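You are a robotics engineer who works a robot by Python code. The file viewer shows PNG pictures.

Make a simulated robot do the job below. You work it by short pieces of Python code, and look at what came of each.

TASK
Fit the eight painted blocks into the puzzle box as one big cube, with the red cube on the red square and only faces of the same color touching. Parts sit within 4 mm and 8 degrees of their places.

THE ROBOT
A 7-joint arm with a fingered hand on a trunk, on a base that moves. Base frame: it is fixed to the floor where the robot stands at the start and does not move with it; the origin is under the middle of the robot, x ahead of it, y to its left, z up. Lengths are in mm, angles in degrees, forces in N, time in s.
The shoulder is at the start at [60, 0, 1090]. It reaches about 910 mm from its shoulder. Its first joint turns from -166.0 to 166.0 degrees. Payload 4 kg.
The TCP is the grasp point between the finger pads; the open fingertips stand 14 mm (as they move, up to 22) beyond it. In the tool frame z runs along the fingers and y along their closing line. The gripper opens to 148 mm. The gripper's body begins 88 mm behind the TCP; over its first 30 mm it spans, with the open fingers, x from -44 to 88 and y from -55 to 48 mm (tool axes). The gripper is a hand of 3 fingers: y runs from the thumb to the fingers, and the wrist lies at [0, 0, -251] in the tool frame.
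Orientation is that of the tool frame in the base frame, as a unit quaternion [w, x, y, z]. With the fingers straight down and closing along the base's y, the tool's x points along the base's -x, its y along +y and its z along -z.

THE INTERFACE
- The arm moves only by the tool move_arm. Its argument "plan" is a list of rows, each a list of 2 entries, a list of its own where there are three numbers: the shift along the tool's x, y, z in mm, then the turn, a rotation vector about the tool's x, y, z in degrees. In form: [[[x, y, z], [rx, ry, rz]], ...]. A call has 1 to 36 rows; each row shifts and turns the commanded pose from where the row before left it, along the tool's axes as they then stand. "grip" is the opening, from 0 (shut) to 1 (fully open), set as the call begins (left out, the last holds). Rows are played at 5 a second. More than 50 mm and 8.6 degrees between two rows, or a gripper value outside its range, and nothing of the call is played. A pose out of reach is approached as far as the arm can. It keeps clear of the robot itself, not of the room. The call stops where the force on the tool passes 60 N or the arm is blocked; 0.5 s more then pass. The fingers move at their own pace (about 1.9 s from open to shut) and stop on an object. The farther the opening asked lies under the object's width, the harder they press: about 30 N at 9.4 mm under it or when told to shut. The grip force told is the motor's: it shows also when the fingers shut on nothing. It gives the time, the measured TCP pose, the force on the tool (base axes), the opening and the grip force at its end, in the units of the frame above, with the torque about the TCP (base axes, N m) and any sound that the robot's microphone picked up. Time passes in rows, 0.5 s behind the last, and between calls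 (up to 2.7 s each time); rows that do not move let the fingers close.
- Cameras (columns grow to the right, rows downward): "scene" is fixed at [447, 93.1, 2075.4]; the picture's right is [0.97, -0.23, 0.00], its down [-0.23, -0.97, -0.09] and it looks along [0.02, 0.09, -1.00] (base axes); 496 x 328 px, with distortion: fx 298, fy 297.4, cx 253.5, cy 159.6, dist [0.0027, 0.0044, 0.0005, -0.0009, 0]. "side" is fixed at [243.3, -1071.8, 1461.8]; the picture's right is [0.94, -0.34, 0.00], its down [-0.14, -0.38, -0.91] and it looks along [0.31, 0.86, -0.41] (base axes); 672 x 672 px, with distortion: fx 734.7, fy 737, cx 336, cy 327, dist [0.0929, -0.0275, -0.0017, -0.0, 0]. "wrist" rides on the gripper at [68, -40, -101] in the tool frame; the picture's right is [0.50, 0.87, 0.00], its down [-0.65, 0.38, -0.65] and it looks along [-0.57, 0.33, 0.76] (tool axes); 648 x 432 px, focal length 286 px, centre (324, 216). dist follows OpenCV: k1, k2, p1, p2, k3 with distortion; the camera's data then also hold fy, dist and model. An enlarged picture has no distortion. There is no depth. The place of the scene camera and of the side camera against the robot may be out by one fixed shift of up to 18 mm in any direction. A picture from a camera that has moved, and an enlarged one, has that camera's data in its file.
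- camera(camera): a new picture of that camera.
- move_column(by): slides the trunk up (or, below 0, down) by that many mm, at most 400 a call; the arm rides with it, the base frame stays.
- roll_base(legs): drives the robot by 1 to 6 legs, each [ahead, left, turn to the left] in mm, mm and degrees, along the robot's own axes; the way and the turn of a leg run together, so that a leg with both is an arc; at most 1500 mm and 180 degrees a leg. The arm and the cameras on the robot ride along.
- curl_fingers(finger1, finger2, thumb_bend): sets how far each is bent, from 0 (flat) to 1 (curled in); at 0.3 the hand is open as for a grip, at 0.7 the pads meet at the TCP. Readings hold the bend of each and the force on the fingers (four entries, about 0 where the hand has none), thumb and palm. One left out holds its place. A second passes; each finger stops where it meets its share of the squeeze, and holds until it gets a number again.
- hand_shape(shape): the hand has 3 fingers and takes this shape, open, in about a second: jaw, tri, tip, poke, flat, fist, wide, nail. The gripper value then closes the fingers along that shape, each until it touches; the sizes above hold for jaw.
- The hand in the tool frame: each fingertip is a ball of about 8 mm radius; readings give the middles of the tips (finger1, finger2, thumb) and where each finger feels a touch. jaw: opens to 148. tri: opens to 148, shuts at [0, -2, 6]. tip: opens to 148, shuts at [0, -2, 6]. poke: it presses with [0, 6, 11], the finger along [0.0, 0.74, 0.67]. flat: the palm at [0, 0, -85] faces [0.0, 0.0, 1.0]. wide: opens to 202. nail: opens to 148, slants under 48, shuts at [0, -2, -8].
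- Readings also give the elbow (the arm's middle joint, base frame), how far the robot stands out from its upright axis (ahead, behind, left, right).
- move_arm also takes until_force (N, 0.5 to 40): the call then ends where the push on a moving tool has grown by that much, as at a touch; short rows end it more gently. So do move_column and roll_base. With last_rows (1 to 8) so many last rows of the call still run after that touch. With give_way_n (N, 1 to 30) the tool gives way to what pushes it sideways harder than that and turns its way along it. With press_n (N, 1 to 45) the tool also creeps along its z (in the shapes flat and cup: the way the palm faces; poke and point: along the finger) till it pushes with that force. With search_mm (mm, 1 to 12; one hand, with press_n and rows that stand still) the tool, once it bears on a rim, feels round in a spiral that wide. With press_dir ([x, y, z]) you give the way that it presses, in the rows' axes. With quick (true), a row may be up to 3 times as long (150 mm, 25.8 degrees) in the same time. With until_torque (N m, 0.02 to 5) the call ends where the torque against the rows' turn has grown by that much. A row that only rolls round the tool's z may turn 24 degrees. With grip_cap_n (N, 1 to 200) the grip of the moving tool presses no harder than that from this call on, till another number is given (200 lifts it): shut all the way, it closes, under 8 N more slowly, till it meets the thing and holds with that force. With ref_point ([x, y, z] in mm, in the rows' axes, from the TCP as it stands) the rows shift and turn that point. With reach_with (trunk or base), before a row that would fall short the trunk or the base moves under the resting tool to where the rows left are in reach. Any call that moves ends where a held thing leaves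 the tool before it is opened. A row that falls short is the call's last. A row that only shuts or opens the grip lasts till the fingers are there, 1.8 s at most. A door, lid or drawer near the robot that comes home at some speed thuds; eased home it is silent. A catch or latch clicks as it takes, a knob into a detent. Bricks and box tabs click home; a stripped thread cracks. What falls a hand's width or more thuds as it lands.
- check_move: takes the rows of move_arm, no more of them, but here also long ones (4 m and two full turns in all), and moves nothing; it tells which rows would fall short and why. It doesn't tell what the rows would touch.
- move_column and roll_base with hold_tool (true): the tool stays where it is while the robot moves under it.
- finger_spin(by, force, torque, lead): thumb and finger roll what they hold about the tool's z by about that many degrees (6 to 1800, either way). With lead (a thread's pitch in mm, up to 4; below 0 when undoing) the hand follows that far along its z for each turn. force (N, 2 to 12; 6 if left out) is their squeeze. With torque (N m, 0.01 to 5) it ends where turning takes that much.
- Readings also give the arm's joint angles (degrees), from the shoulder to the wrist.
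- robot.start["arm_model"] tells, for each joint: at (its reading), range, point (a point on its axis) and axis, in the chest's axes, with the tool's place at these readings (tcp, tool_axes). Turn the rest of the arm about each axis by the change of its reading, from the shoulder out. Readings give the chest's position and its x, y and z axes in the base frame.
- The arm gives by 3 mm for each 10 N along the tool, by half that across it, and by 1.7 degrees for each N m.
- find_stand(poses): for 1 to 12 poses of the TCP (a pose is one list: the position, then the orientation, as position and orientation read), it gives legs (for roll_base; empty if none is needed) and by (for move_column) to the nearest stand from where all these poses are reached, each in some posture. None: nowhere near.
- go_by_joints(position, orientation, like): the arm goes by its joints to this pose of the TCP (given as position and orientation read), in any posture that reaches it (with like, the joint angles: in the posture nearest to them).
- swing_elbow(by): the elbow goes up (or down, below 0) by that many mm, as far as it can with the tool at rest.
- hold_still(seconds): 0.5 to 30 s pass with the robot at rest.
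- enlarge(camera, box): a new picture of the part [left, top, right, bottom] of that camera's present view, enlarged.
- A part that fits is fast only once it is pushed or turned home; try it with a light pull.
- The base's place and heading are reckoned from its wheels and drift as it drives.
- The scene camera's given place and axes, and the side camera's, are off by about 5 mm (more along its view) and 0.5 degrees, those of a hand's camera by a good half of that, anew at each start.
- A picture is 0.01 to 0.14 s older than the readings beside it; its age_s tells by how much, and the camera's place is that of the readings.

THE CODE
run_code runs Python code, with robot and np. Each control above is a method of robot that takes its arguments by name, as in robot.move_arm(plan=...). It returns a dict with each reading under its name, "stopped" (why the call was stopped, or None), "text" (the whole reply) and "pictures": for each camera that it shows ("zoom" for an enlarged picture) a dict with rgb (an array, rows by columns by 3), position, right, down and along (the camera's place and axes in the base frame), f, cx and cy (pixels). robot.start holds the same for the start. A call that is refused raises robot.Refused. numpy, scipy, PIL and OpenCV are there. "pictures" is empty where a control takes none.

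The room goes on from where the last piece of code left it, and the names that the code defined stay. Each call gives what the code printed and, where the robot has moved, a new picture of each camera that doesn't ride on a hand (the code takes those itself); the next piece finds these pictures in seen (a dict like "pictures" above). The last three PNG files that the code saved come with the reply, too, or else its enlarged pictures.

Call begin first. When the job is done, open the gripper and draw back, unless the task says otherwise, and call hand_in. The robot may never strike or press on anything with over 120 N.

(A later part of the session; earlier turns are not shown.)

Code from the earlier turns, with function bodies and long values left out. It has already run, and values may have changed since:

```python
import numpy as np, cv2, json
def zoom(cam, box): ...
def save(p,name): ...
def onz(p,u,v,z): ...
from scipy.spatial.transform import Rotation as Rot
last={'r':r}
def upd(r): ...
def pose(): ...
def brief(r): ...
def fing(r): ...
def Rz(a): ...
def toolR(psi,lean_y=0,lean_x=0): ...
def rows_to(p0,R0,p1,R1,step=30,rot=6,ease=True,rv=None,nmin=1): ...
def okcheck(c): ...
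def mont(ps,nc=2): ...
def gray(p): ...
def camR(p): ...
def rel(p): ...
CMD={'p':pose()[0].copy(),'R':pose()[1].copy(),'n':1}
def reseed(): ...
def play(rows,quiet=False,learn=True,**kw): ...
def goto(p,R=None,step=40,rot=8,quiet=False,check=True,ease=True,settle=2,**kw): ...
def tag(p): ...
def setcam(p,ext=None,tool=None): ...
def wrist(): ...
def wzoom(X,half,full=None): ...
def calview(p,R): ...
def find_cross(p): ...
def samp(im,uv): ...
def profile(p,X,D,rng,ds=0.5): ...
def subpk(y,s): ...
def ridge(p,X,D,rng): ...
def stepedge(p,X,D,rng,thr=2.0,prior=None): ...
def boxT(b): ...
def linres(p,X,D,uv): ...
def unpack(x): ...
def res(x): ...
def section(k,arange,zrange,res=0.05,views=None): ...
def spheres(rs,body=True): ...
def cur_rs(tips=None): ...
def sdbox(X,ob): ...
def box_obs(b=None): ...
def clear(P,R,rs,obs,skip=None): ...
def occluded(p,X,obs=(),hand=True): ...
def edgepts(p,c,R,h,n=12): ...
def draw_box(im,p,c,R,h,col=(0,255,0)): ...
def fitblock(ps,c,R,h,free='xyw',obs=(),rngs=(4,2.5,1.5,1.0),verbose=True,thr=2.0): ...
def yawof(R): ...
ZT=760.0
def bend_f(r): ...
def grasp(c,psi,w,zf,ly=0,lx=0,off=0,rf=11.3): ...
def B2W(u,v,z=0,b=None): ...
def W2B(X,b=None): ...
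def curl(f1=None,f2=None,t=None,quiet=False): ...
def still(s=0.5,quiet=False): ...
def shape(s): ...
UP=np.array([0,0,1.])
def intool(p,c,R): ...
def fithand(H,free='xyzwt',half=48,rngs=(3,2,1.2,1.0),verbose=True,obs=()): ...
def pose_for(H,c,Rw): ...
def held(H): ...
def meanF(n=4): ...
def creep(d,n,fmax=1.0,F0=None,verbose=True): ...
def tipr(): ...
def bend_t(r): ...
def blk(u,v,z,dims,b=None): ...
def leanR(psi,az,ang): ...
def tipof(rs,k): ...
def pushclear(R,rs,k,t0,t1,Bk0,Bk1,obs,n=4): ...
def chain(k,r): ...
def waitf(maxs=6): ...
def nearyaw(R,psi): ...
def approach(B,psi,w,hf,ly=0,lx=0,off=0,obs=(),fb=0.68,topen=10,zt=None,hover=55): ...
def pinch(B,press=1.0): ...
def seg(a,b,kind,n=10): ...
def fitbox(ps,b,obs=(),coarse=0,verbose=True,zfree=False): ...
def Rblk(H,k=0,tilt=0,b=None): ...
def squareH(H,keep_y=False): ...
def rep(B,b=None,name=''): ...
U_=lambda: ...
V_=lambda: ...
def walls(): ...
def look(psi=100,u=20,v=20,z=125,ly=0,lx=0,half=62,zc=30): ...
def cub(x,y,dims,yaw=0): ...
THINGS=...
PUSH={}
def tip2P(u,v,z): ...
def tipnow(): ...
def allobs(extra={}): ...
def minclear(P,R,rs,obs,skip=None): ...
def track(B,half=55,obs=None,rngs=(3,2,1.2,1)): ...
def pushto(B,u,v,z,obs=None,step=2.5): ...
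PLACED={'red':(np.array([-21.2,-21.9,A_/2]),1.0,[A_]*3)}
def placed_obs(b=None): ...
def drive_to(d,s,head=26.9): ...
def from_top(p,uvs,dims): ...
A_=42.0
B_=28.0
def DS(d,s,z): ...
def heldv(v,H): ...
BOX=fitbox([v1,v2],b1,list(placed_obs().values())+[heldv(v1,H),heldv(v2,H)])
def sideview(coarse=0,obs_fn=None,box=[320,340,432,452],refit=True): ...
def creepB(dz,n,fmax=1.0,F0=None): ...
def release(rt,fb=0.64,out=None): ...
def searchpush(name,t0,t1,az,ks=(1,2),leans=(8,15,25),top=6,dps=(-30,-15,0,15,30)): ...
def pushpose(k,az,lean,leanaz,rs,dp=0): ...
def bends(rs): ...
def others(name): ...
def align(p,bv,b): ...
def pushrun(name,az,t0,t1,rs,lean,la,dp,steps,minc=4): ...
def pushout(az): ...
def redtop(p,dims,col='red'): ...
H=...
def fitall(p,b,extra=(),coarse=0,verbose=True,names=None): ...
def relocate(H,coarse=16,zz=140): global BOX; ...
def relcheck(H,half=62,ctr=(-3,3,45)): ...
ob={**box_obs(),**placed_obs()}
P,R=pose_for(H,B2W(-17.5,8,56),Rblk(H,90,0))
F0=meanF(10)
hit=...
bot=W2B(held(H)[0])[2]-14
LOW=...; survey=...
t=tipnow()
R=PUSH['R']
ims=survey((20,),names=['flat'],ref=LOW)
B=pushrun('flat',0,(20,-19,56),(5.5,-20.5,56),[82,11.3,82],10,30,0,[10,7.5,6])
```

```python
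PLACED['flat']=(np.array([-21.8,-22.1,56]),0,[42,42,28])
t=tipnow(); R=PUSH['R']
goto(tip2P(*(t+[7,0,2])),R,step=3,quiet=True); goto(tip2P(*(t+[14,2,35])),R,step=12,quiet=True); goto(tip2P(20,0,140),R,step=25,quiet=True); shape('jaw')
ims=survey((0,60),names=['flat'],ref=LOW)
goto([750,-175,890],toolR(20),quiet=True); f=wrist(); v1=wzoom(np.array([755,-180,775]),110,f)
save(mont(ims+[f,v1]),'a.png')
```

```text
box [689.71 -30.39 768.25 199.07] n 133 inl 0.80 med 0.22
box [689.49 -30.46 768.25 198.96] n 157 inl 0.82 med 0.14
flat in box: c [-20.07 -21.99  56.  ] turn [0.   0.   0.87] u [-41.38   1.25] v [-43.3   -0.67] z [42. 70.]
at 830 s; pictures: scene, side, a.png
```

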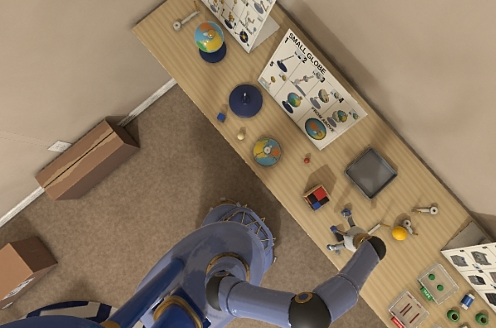

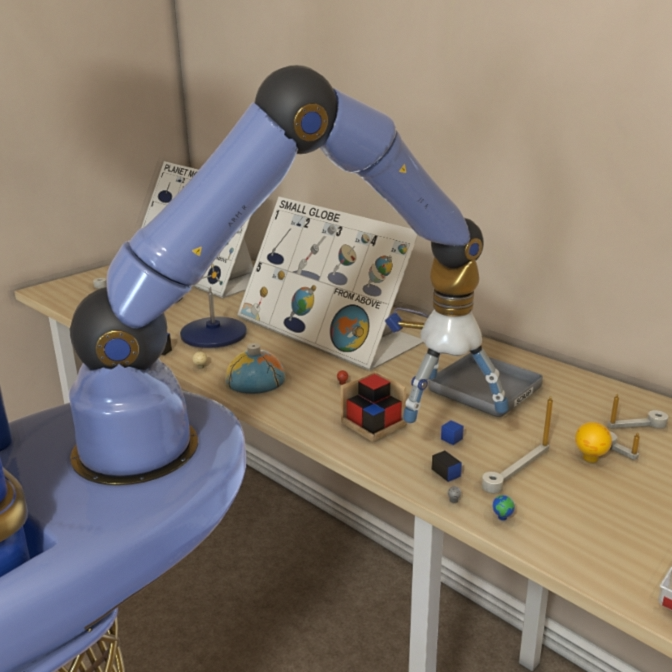

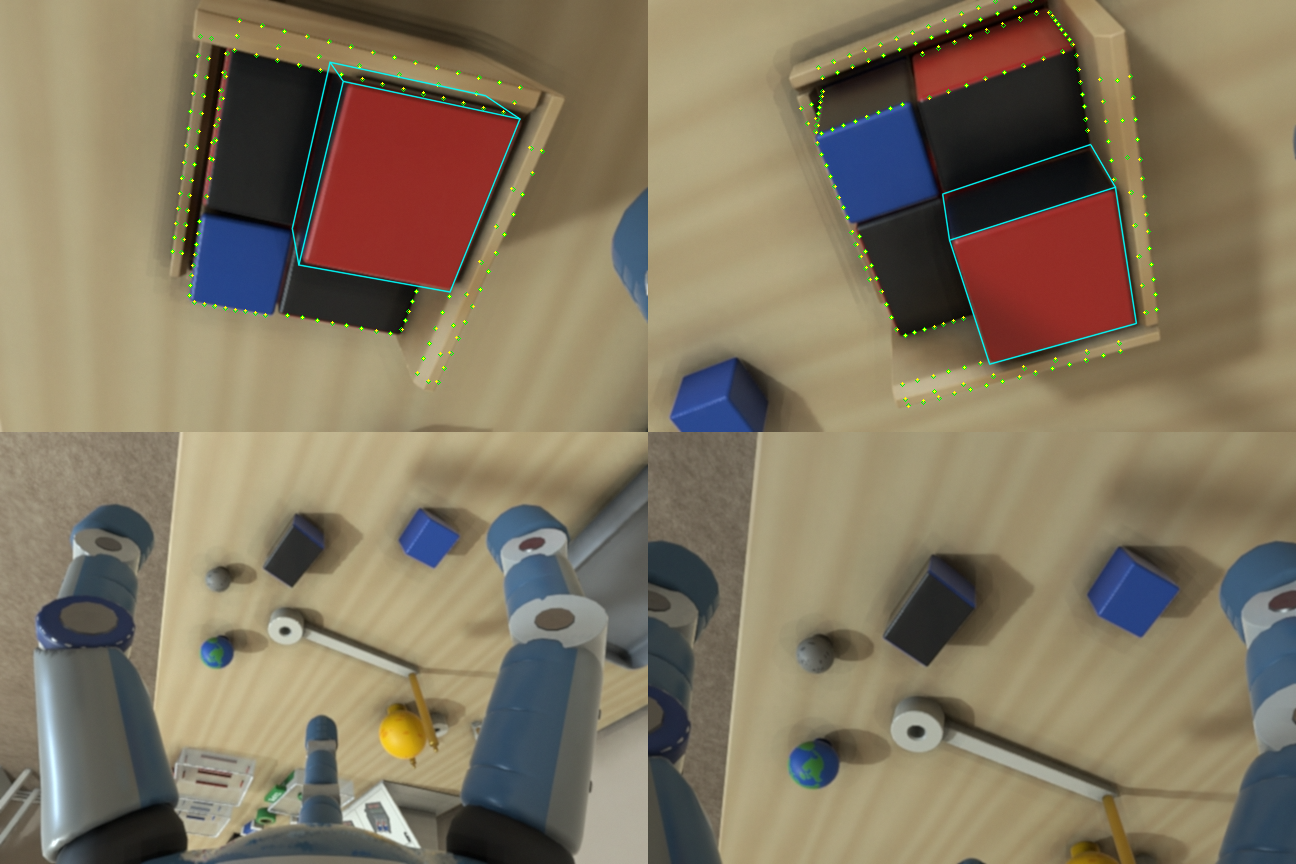

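```python
barY=from_top(v1,[(281,138),(236,203),(281,234),(326,176)],[A_,B_,B_]); barY=fitblock([v1],*barY,'xyw',rngs=(4,2,1)); ims=last['ims']
blue=from_top(v1,[(470,117),(531,158),(494,205),(440,165)],[B_]*3); blue=fitblock([v1],*blue,'xyw',rngs=(4,2,1)); draw_box(ims[0],v1,*blue)
mo=onz(v1,169,221,ZT+18); hb=onz(v1,269,298,ZT+17); ea=onz(v1,166,331,ZT+25); pe=onz(v1,462,362,ZT+8); print(mo,hb,ea,pe)
d=(pe-hb)[:2]
NEAR={'moon':cub(mo[0],mo[1],[20,20,30]),'hub':cub(hb[0],hb[1],[32,32,20]),'earth':cub(ea[0],ea[1],[30,30,42]),'arm':cub(*((pe+hb)[:2]/2),[np.linalg.norm(d),12,10],np.degrees(np.arctan2(d[1],d[0]))),'pin':cub(pe[0],pe[1],[9,9,95]),'blue':blue}
THINGS.update(NEAR); THINGS['barLy']=barY
for psi in (yawof(barY[1])+90,yawof(barY[1])-90):
    P,R,rt=grasp(barY[0],psi,B_,ZT+16,5,-4,-6); print(psi,[minclear(P+toolR(psi)[:,1]*4+UP*z,R,[11.3,11.3,rt+10],{**NEAR,**box_obs()}) for z in (0,55)])
P2,R2,rt=grasp(B2W(6.5,13.8),BOX[3]+90,B_,BOX[2]+42+16,5,-4,-6)
print(minclear(P2,R2,[12.5,12.5,rt-4],{**box_obs(),**placed_obs()}))
save(mont(ims),'a.png')
```

```text
sides 39.434205323010694 27.14929015727201
fit c [ 742.69 -197.94  774.  ] yaw -78.7 tilt 0.0 dims [42. 28. 28.] n 108 inl 0.79 med 0.21
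sides 36.74607676472994 24.570291849026844
fit c [ 799.77 -114.39  774.  ] yaw 21.9 tilt 0.0 dims [28. 28. 28.] n 108 inl 0.69 med 0.23
[ 718.88 -259.13  778.  ] [ 791.09 -255.65  777.  ] [ 763.5  -319.73  785.  ] [ 929.34 -194.6   768.  ]
11.25762238458951 [[(5.3, 'table', -1), (11.4, 'hub', 11), (25.6, 'arm', 11), (28.1, 'moon', 21)], [(49.4, 'hub', 13), (50.6, 'moon', 23), (60.3, 'table', -1), (65.1, 'blue', 3)]]
-168.74237761541048 [[(5.3, 'table', -1), (17.9, 'moon', 1), (43.4, 'hub', 23), (44.5, 'blue', 21)], [(49.5, 'moon', 3), (60.3, 'table', -1), (65.7, 'blue', 23), (67.2, 'hub', 23)]]
[(1.8, 'flat', 23), (7.2, 'barUp', 13), (9.5, 'slabU', 23), (9.5, 'slabV', 3)]
at 830 s; pictures: a.png
```

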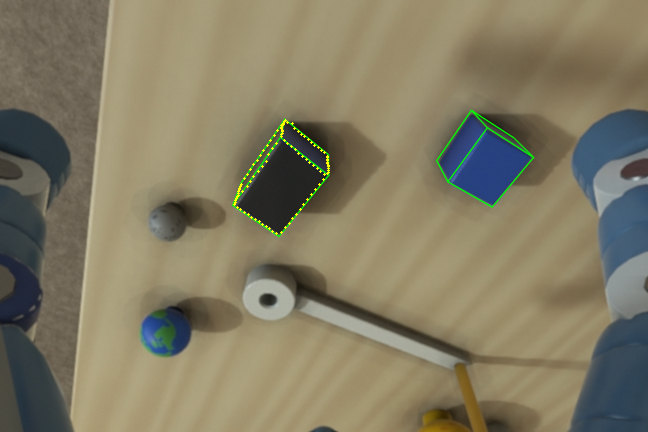

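```python
barY=approach(barY,11,B_,16,ly=5,lx=-4,off=-6); ims=last['ims']
H=pinch(barY,1.0); ims+=last['ims']
if min(last['r']['finger forces'][:2])>1:
    goto(CMD['p']+UP*15,step=5,quiet=True); goto(CMD['p']+UP*110,step=20); fing(last['r'])
    H=fithand(H,rngs=(4,3,2,1.2,1)); ims+=last['ims']
    ims+=relocate(H,coarse=3,zz=145)
save(mont(ims),'a.png')
```

```text
fit c [ 742.67 -197.52  774.  ] yaw -79.3 tilt 0.0 dims [42. 28. 28.] n 84 inl 0.89 med 0.13
t 838.0 pos [763.5, -199.9, 781.9] psi 10.9 tilt 6.3 F [-0.1, -0.37, -0.54] stop None j [37.4, 53.7, 13.1, 89.6, -11.3, 43.8, -4.7]
   dev [-0.89  0.06 -0.56] [-0.01 -0.09  0.22]
   fingers gap 41.0 gf 0.0 bend [0.68, 0.68, 0.48] ff [0.0, 0.0, 0.0, 0.1, 0.1, 0.0] tips [[9.2, 6.1, 5.9], [-10.0, 6.9, 6.1], [-0.2, -49.1, 6.5]] {}
fit c [ 742.29 -197.39  774.  ] yaw -78.5 tilt 0.0 dims [42. 28. 28.] n 84 inl 0.70 med 0.19
t 843.0 pos [759.2, -201.1, 781.7] psi 11.4 tilt 6.2 F [0.22, -0.04, 0.83] stop None j [37.6, 52.9, 13.2, 91.1, -11.5, 43.0, -5.0]
   fingers gap 26.1 gf 6.0 bend [0.68, 0.68, 0.58] ff [3.1, 2.5, 0.1, 0.1, 5.4, 0.0] tips [[10.0, 6.3, 5.4], [-10.1, 5.5, 5.5], [-0.4, -34.5, 8.7]] {'touch': [[10.1, -0.1, 7.7], [-10.2, -0.1, 6.2], [-0.1, -28.1, 6.8]]}
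fit c [ 743.45 -197.83  774.3 ] yaw -80.1 tilt 2.0 dims [42. 28. 28.] n 88 inl 0.84 med 0.10
   in tool [  5.65 -14.17   9.77] d [-0.13  0.41 -0.34] drot [1.09 1.81 1.53]
t 846.7 pos [759.2, -200.6, 907.8] psi 11.4 tilt 6.5 F [0.02, 0.32, -0.13] stop None j [39.1, 39.4, 15.3, 90.5, -7.9, 57.2, -6.8]
   dev [-0.16  0.17  0.41] [ 0.18  0.09 -0.12]
   fingers gap 26.2 gf 5.5 bend [0.68, 0.68, 0.58] ff [2.9, 2.4, 0.0, 0.0, 5.6, 0.0] tips [[11.6, 5.8, 5.8], [-10.1, 5.5, 5.5], [-0.4, -34.5, 8.7]] {'touch': [[11.3, 0.9, 7.1], [-10.4, -0.2, 5.6], [-0.5, -27.8, 6.7]]}
fit c [ 743.31 -198.    899.01] yaw -78.5 tilt 1.9 dims [42. 28. 28.] n 79 inl 0.86 med 0.07
   in tool [  5.33 -14.14  10.4 ] d [-0.32  0.03  0.63] drot [-2.97 -1.41 -1.73]
box [689.79 -29.86 768.25 198.6 ] n 103 inl 0.84 med 0.18
box [690.7  -30.04 768.25 198.33] n 125 inl 0.86 med 0.18
at 851 s; pictures: scene, side, a.png
```

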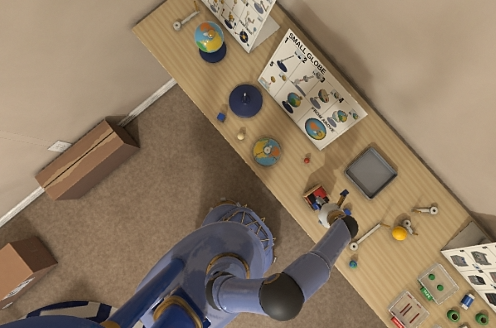

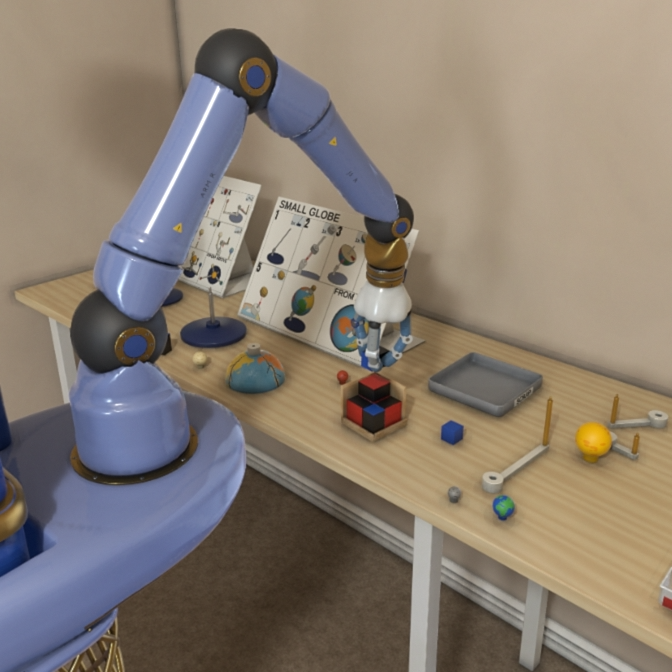

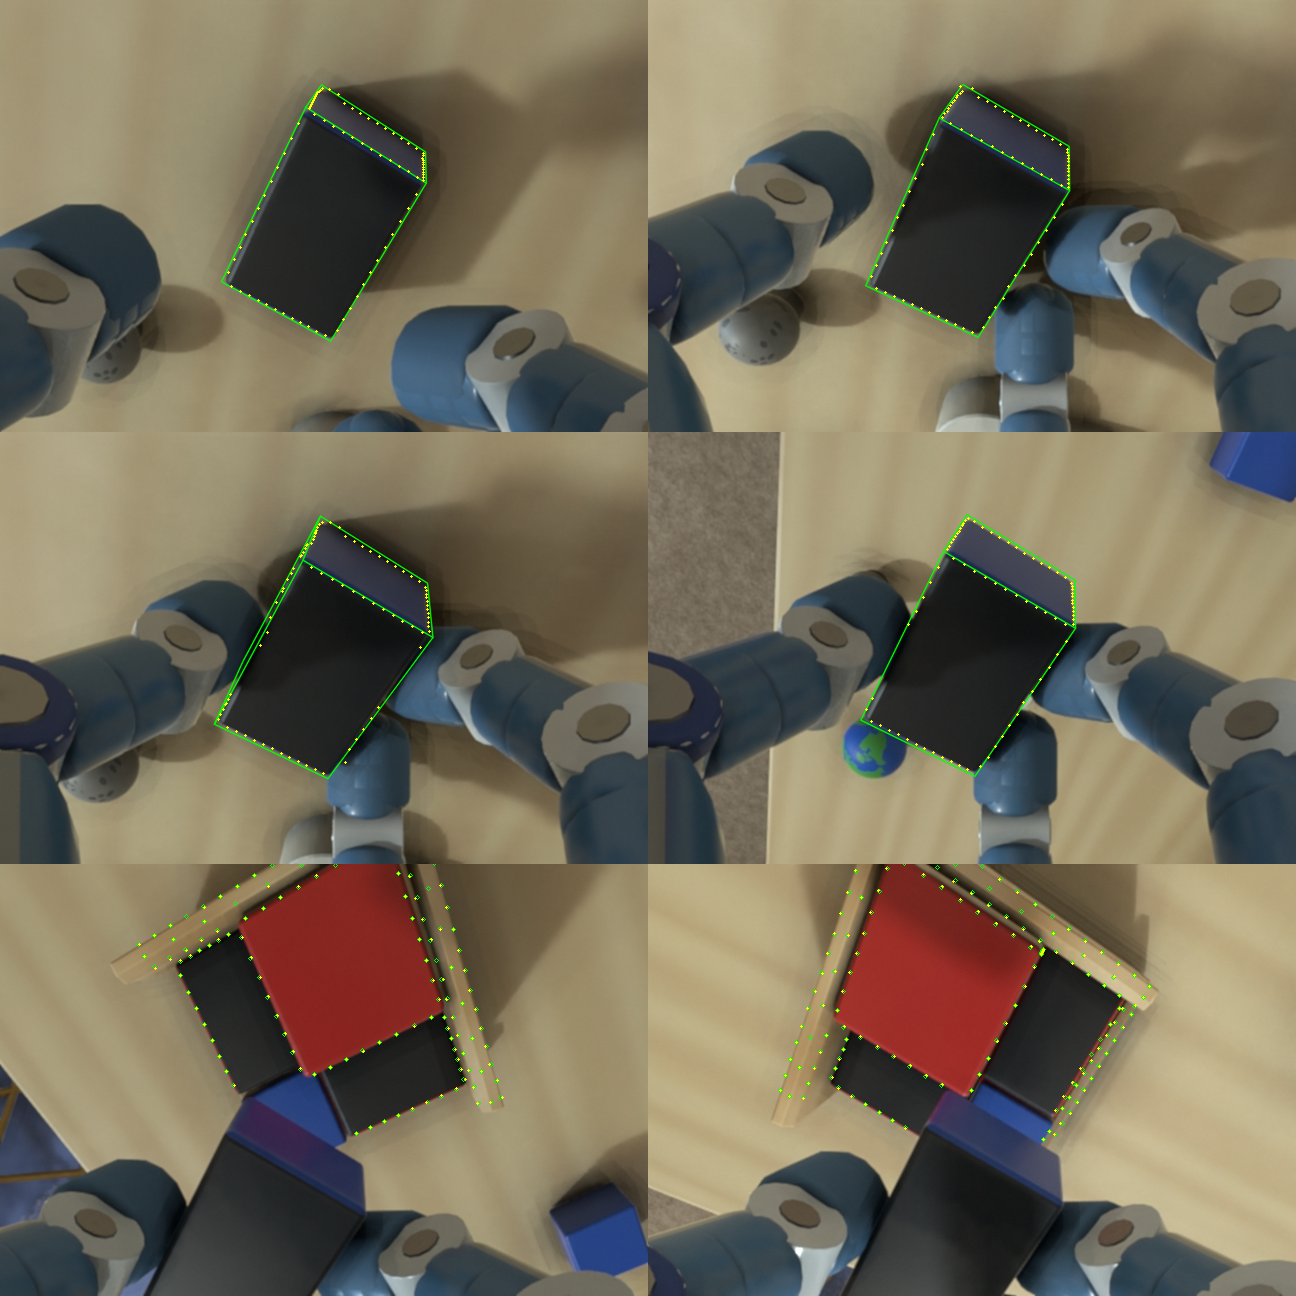

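```python
BOX=np.array([689.9,-30.2,BOX[2],198.9])
H2=fithand(H); H=(0.5*(H[0]+H2[0]),Rot.from_matrix([H[1],H2[1]]).mean().as_matrix(),H[2])
ob={**box_obs(),**placed_obs()}
P,R=pose_for(H,B2W(9,14.2,56),Rblk(H,90,0)); print(minclear(P,R,cur_rs(),ob),minclear(P,R,[18,18,41],ob))
goto(P+UP*45+U_()*4+V_()*4,R,quiet=True)
goto(P+UP*7+U_()*1+V_()*2,R,step=8)
ims=relcheck(H)
save(mont(ims),'a.png')
```

```text
fit c [687.82 -39.35 903.5 ] yaw -161.2 tilt 0.7 dims [42. 28. 28.] n 79 inl 0.84 med 0.10
   in tool [  5.48 -14.32  10.44] d [ 0.15 -0.19  0.04] drot [0.53 0.14 0.01]
[(3.9, 'flat', 23), (6.3, 'barUp', 13), (9.0, 'slabV', 3), (10.4, 'slabU', 23)] [(3.8, 'flat', 23), (7.3, 'barUp', 13), (9.8, 'slabV', 3), (11.1, 'slabU', 23)]
t 854.4 pos [685.3, -64.5, 839.4] psi -71.2 tilt 7.8 F [0.0, 0.03, -0.31] stop None j [14.9, 34.7, 2.4, 114.6, 12.3, 28.1, 74.2]
   dev [ 0.4   0.69 -0.22] [ 0.27 -0.13 -0.  ]
box [689.81 -30.2  768.25 198.5 ] n 93 inl 0.76 med 0.27
cmd  in box: c [ 9.95 16.16 62.99] turn [-0.02  0.02 -0.  ] u [-11.05  30.95] v [ 2.15 30.16] z [48.98 77.  ]
wrist H in box: c [ 9.51 16.25 62.65] turn [-0.11  0.13  0.38] u [-11.61  30.64] v [ 2.08 30.41] z [48.57 76.72]
side in box: c [10.43 15.83 62.99] turn [-0.02  0.02  0.26] u [-10.63  31.5 ] v [ 1.73 29.93] z [48.98 77.  ]
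at 854 s; pictures: scene, side, a.png
```

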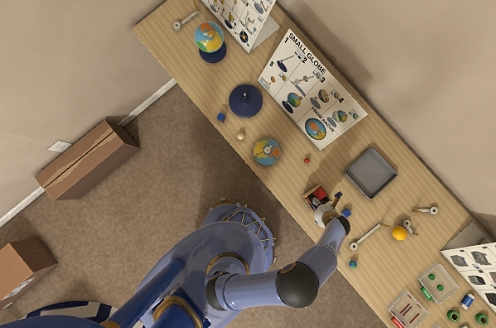

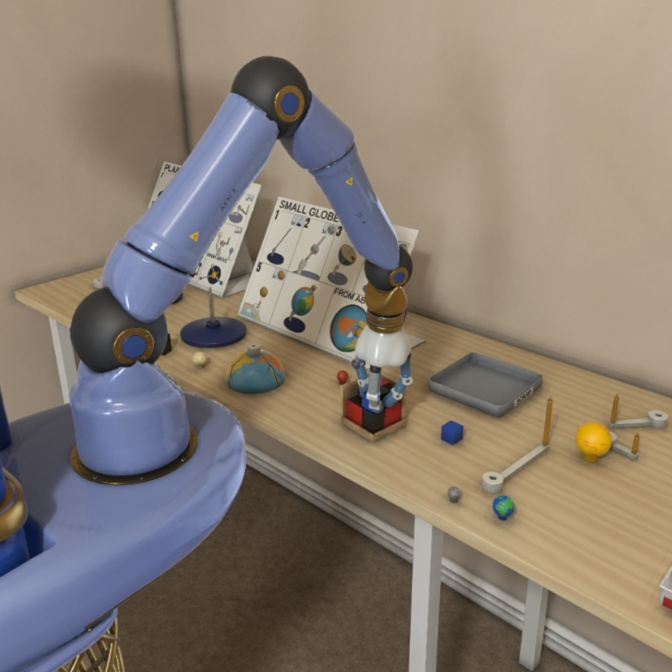

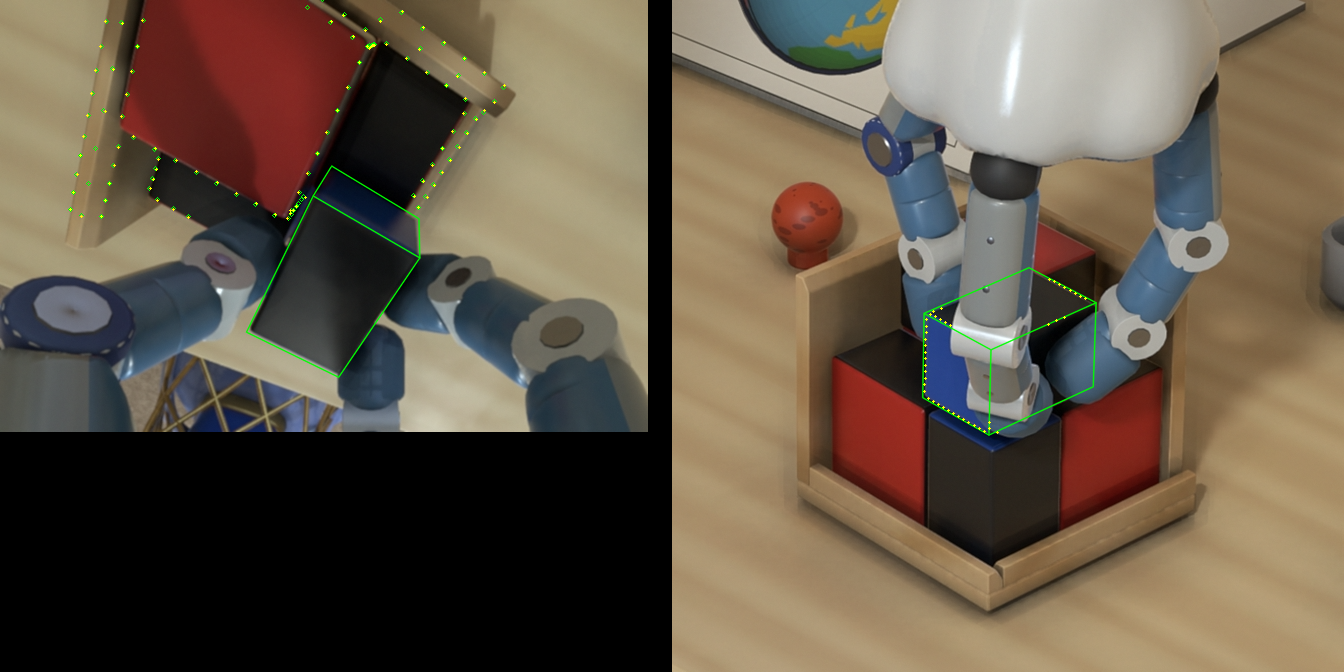

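```python
F0=meanF(10)
goto(CMD['p']-U_()*1-V_()*1.7,step=1.5,quiet=True,learn=False)
hit=creepB(2,2,1.0,F0)
if not hit: hit=creepB(1,6,1.0,F0)
bot=W2B(held(H)[0])[2]-14
if hit and bot<44:
    release(41)
    p0=CMD['p'].copy()
    goto(p0+UP*16+U_()*1.5,step=4,quiet=True); print(last['r']['mean force'],last['r']['finger forces'])
    goto(p0+UP*75+U_()*8+V_()*4,step=20,quiet=True)
    shape('jaw')
    PLACED['barV']=(np.array([9,13.6,56]),0,[42,28,28])
    ims=survey((0,60),names=['barV','flat'],ref=LOW)
    c=PLACED['barV'][0]
    B=pushrun('barV',0,(c[0]+35,c[1]+1.8,56),(6,c[1]+1.5,56),[82,11.3,82],10,30,0,[31,24,17,11,8])
    ims+=last['ims']
save(mont(ims+[zoom('side',[320,340,432,452])]),'a.png')
```

```text
bottom 47.0 dF(u,v,z) [ 0.04  0.11 -0.08] [3.0, 2.6] 5.4
   bottom 45.0 dF(u,v,z) [-0.08  0.13  0.16] [3.0, 2.5] 5.5
   bottom 44.0 dF(u,v,z) [ 0.27  0.16 -0.15] [3.0, 2.5] 5.5
   bottom 43.0 dF(u,v,z) [ 0.11  0.12 -0.05] [2.9, 2.5] 5.5
   bottom 42.0 dF(u,v,z) [0.15 0.25 0.15] [3.1, 2.4] 5.4
   bottom 41.0 dF(u,v,z) [0.1  0.43 0.3 ] [3.2, 2.4] 5.6
   bottom 40.0 dF(u,v,z) [ 0.19 -0.1   2.51] [3.3, 2.4] 5.7
t 870.7 pos [684.4, -62.4, 830.7] psi -71.2 tilt 7.7 F [0.01, -0.09, 0.22] stop None j [14.8, 35.8, 2.5, 114.6, 12.5, 27.1, 74.1]
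   fingers gap 38.2 gf 0.1 bend [0.64, 0.64, 0.52] ff [0.0, 0.0, 0.0, 0.1, 0.0, 0.0] tips [[17.3, 9.1, 6.1], [-16.1, 9.4, 4.9], [-0.4, -40.8, 6.0]] {}
[-0.15, 0.26, 0.05] [0.1, 0.0, 0.1, 0.1, 0.0, 0.1]
box [689.14 -30.88 768.25 199.21] n 111 inl 0.79 med 0.19
box [689.27 -30.89 768.25 198.87] n 125 inl 0.81 med 0.18
barV in box: c [ 9.15 13.07 56.  ] turn [ 0.    0.   -0.25] u [-11.91  30.21] v [-1.02 27.17] z [42. 70.]
flat in box: c [-20.65 -22.41  56.  ] turn [0.   0.   0.66] u [-41.89   0.59] v [-43.65  -1.17] z [42. 70.]
[(50.4, 'wallL', 23), (20.7, 'wallL', 23), (-3.7, 'wallL', 23), (-3.5, 'wallL', 23), (-3.4, 'wallL', 23)]
Traceback (most recent call last):
  File "code78", line 16, in <module>
    B=pushrun('barV',0,(c[0]+35,c[1]+1.8,56),(6,c[1]+1.5,56),[82,11.3,82],10,30,0,[31,24,17,11,8])
  File "code57", line 6, in pushrun
    if min(c[0] for c in cl)<minc: raise RuntimeError('too tight')
                                   ^^^^^^^^^^^^^^^^^^^^^^^^^^^^^^^
RuntimeError: too tight
at 882 s; pictures: scene, side, 1259_zoom.png, 1263_zoom.png
```

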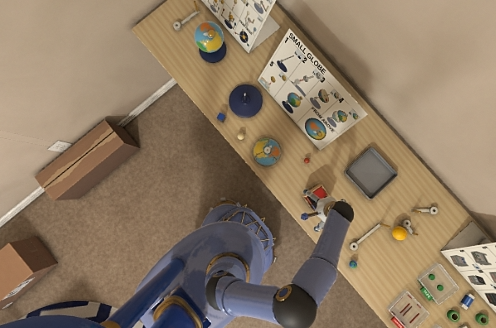

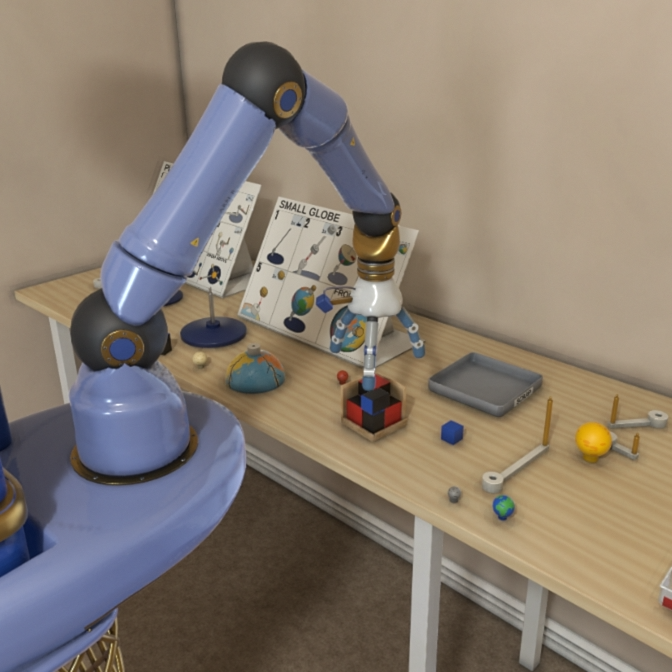

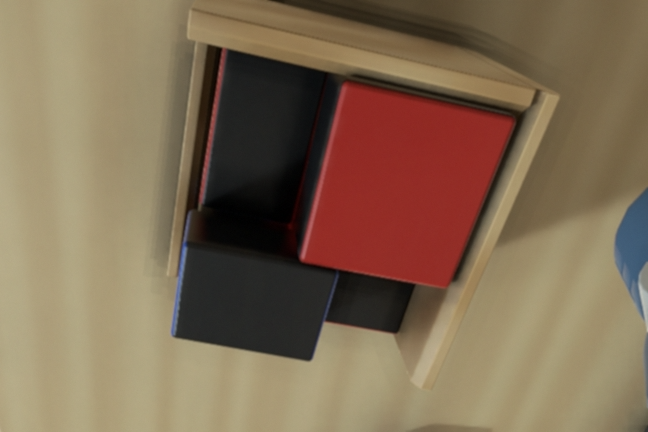

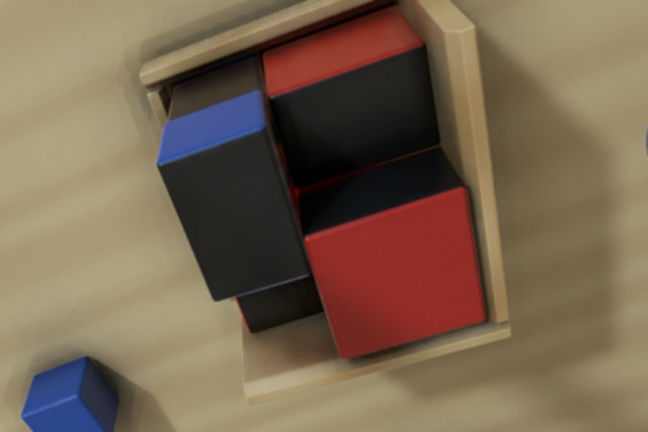

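```python
c=PLACED['barV'][0]
B=pushrun('barV',0,(c[0]+35,c[1]+1.8,56),(6,c[1]+1.5,56),[82,11.3,112],10,30,0,[31,24,17,11,8])
save(mont(last['ims']+[zoom('side',[320,340,432,452])]),'a.png')
```

```text
[(65.6, 'wallL', 13), (46.1, 'barUp', 12), (21.8, 'barUp', 12), (11.3, 'barUp', 12), (10.6, 'barUp', 12)]
t 896.9 pos [661.9, -54.8, 831.6] psi -100.5 tilt 9.7 F [0.37, 0.05, -0.57] stop None j [9.1, 31.8, -0.7, 123.1, 19.2, 17.8, 99.4]
   dev [-0.33  1.76 -0.26] [-0.09  0.3   0.15]
 in box: c [ 9.04 14.13 56.  ] turn [ 0.    0.   -0.59] u [-12.11  30.18] v [-0.09 28.34] z [42. 70.]
tip [31.   14.77 56.  ] F(u,v,z) [ 0.23 -0.12  0.21] [0.0, 0.1, 0.0, 0.0, 0.1, 0.0] [19.1, 18.5, 100.1]
 in box: c [ 1.82 13.15 56.  ] turn [ 0.    0.   -0.05] u [-19.19  22.83] v [-0.87 27.17] z [42. 70.]
tip [24.   14.72 56.  ] F(u,v,z) [ 0.17 -0.37  0.17] [0.1, 0.0, 0.1, 0.1, 0.0, 0.0] [19.0, 19.3, 100.5]
 in box: c [-5.46 13.61 56.  ] turn [0.   0.   0.65] u [-26.62  15.7 ] v [-0.62 27.85] z [42. 70.]
tip [17.   14.66 56.  ] F(u,v,z) [ 0.23 -0.09 -0.03] [0.1, 0.1, 0.1, 0.1, 0.1, 0.0] [18.9, 20.1, 100.9]
 in box: c [-12.24  13.53  56.  ] turn [0.   0.   0.09] u [-33.26   8.78] v [-0.5  27.56] z [42. 70.]
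tip [11.   14.61 56.  ] F(u,v,z) [ 0.06 -0.   -0.04] [0.0, 0.1, 0.0, 0.0, 0.0, 0.0] [18.8, 20.9, 101.1]
 in box: c [-18.8   13.82  56.  ] turn [0.  0.  1.4] u [-40.14   2.53] v [-0.68 28.33] z [42. 70.]
tip [ 8.   14.59 56.  ] F(u,v,z) [-0.16 -0.36  0.01] [0.1, 0.0, 0.1, 0.0, 0.0, 0.0] [18.7, 21.4, 101.1]
 in box: c [-21.87  11.47  56.  ] turn [0.   0.   1.72] u [-43.28  -0.46] v [-3.15 26.09] z [42. 70.]
at 908 s; pictures: scene, side, a.png
```

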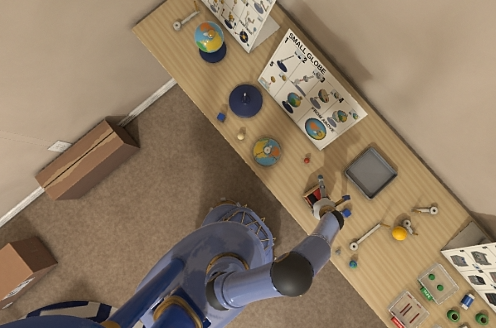

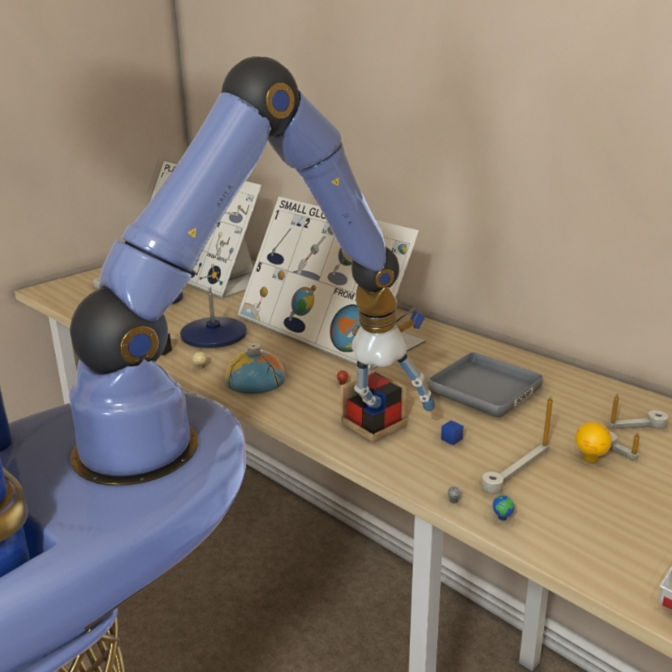

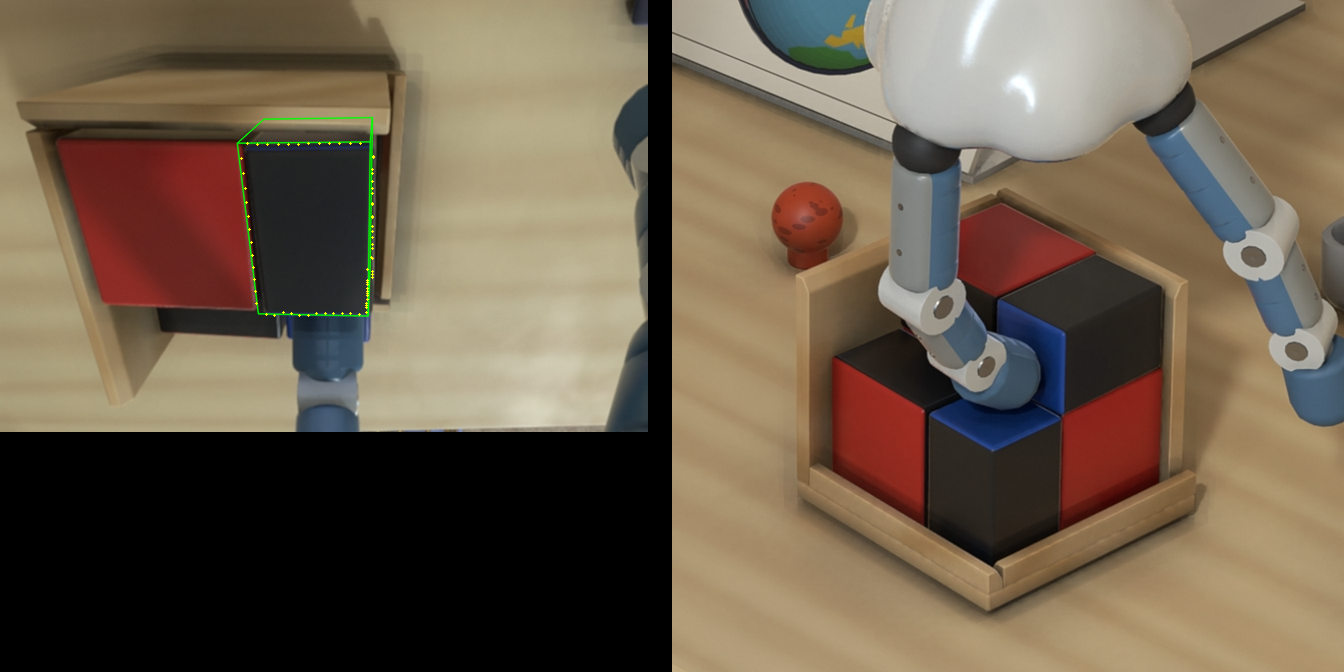

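```python
B=pushto(B,6.8,14.6,56,obs=others('barV'))
def pushout(az,ztop=145):
    t=tipnow(); d=np.array([1,0,0.]) if az<45 else np.array([0,1,0.]); R=PUSH['R']
    goto(tip2P(*(t+d*7+[0,0,2])),R,step=3,quiet=True); goto(tip2P(*(t+d*14+[0,0,35])),R,step=12,quiet=True); t=t+d*18; t[2]=ztop; goto(tip2P(*t),R,step=25,quiet=True); shape('jaw')
pushout(0)
PLACED['barV']=(np.array([-21.8,13.2,56]),0,[42,28,28])
ims=survey((20,100),names=['barV','flat'],ref=LOW)
save(mont(ims+[zoom('side',[320,340,432,452])]),'a.png')
```

```text
tip [ 6.8 14.6 56. ] F(u,v,z) [-0.09 -0.04  0.2 ] [0.1, 0.0, 0.0, 0.0, 0.0, 0.0] [18.7, 21.5, 101.2]
 in box: c [-22.98  11.66  56.  ] turn [0.   0.   1.39] u [-44.31  -1.64] v [-2.84 26.17] z [42. 70.]
box [689.57 -30.62 768.25 199.31] n 117 inl 0.88 med 0.20
box [689.66 -30.7  768.25 198.92] n 172 inl 0.89 med 0.20
barV in box: c [-21.58  13.42  56.  ] turn [0.   0.   1.93] u [-43.04  -0.12] v [-1.28 28.12] z [42. 70.]
flat in box: c [-20.06 -21.9   56.  ] turn [0.   0.   0.77] u [-41.33   1.22] v [-43.18  -0.62] z [42. 70.]
at 923 s; pictures: scene, side, a.png
```

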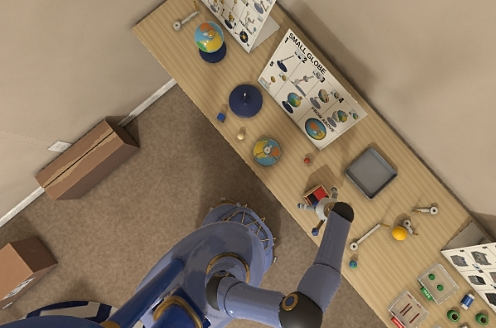

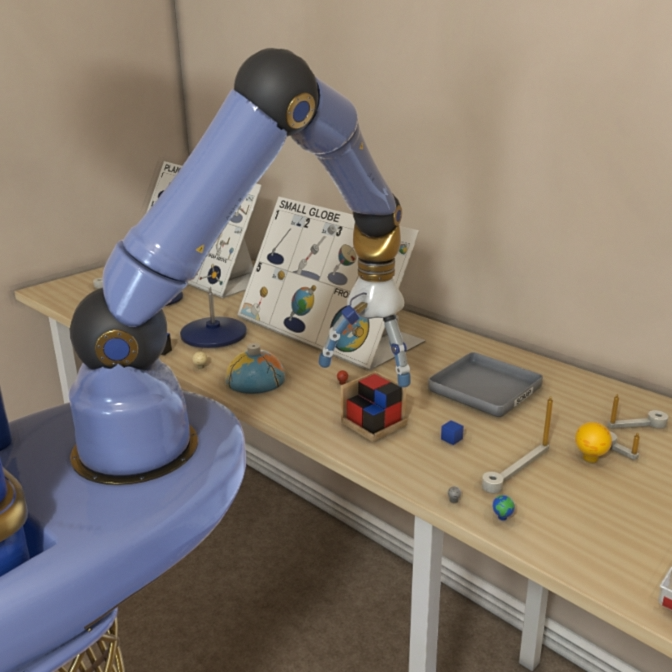

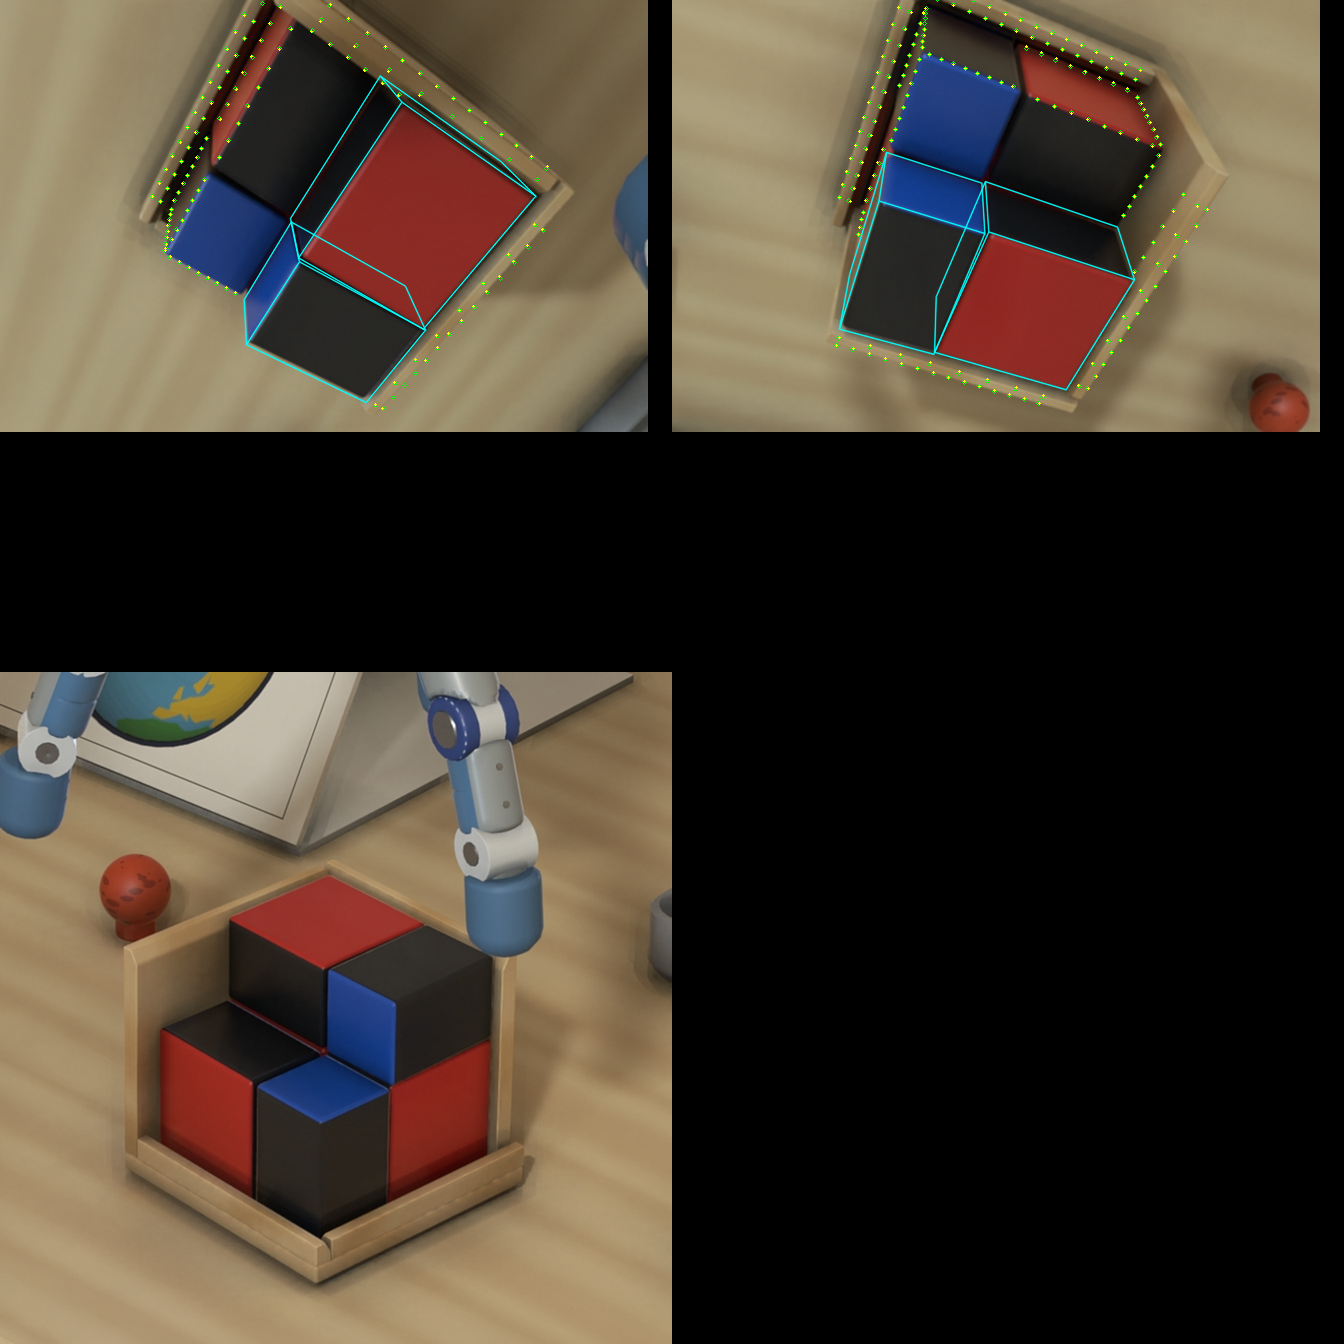

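```python
B=pushrun('flat',0,(15,-21,56),(5,-21,56),[82,11.3,82],10,30,0,[6.2,4.8])
pushout(0)
PLACED['flat']=(np.array([-21.6,-22.1,56]),0,[42,42,28])
ims=survey((20,90),names=['barV','flat'],ref=LOW)
goto(DS(520,-300,1020),toolR(70),quiet=True)
drive_to(130,-60)
goto(DS(500,170,960),toolR(70),quiet=True); goto(DS(510,190,900),toolR(70),quiet=True)
f=wrist(); v1=wzoom(np.array([378,425,780]),50,f)
save(mont(ims+[f,v1]),'a.png')
```

```text
[(41.1, 'wallL', 13), (17.4, 'wallL', 13), (10.6, 'slabU', 12), (10.6, 'slabU', 12), (10.5, 'wallR', 2)]
t 939.6 pos [679.2, -12.3, 832.3] psi -100.4 tilt 10.0 F [-0.37, 0.25, -0.04] stop None j [2.5, 34.7, -2.6, 117.0, 17.9, 20.4, 106.3]
   dev [0.74 0.63 0.44] [-0.    0.06  0.06]
 in box: c [-21.02 -21.53  56.  ] turn [0.   0.   0.13] u [-42.07   0.03] v [-42.58  -0.48] z [42. 70.]
tip [  6.2 -21.   56. ] F(u,v,z) [0.18 0.02 0.09] [0.0, 0.2, 0.0, 0.0, 0.0, 0.1] [17.8, 21.3, 106.5]
 in box: c [-22.51 -21.51  56.  ] turn [ 0.    0.   -0.09] u [-43.54  -1.48] v [-42.54  -0.48] z [42. 70.]
tip [  4.8 -21.   56. ] F(u,v,z) [ 0.85  0.02 -0.32] [0.0, 0.9, 0.0, 0.0, 0.1, 0.1] [17.8, 21.5, 106.5]
 in box: c [-25.48 -22.07  56.  ] turn [ 0.    0.   -0.57] u [-46.69  -4.27] v [-43.28  -0.86] z [42. 70.]
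box [689.51 -30.11 768.25 199.34] n 119 inl 0.89 med 0.16
box [689.6  -30.59 768.25 199.19] n 159 inl 0.87 med 0.20
barV in box: c [-21.2   13.53  56.  ] turn [0.   0.   0.95] u [-42.43   0.03] v [-0.82 27.88] z [42. 70.]
flat in box: c [-21.73 -21.96  56.  ] turn [ 0.    0.   -0.03] u [-42.74  -0.72] v [-42.98  -0.95] z [42. 70.]
drove None [147.7, 8.6, 26.1] d,s 135.6356 -59.08919999999999
at 970 s; pictures: scene, side, a.png
```

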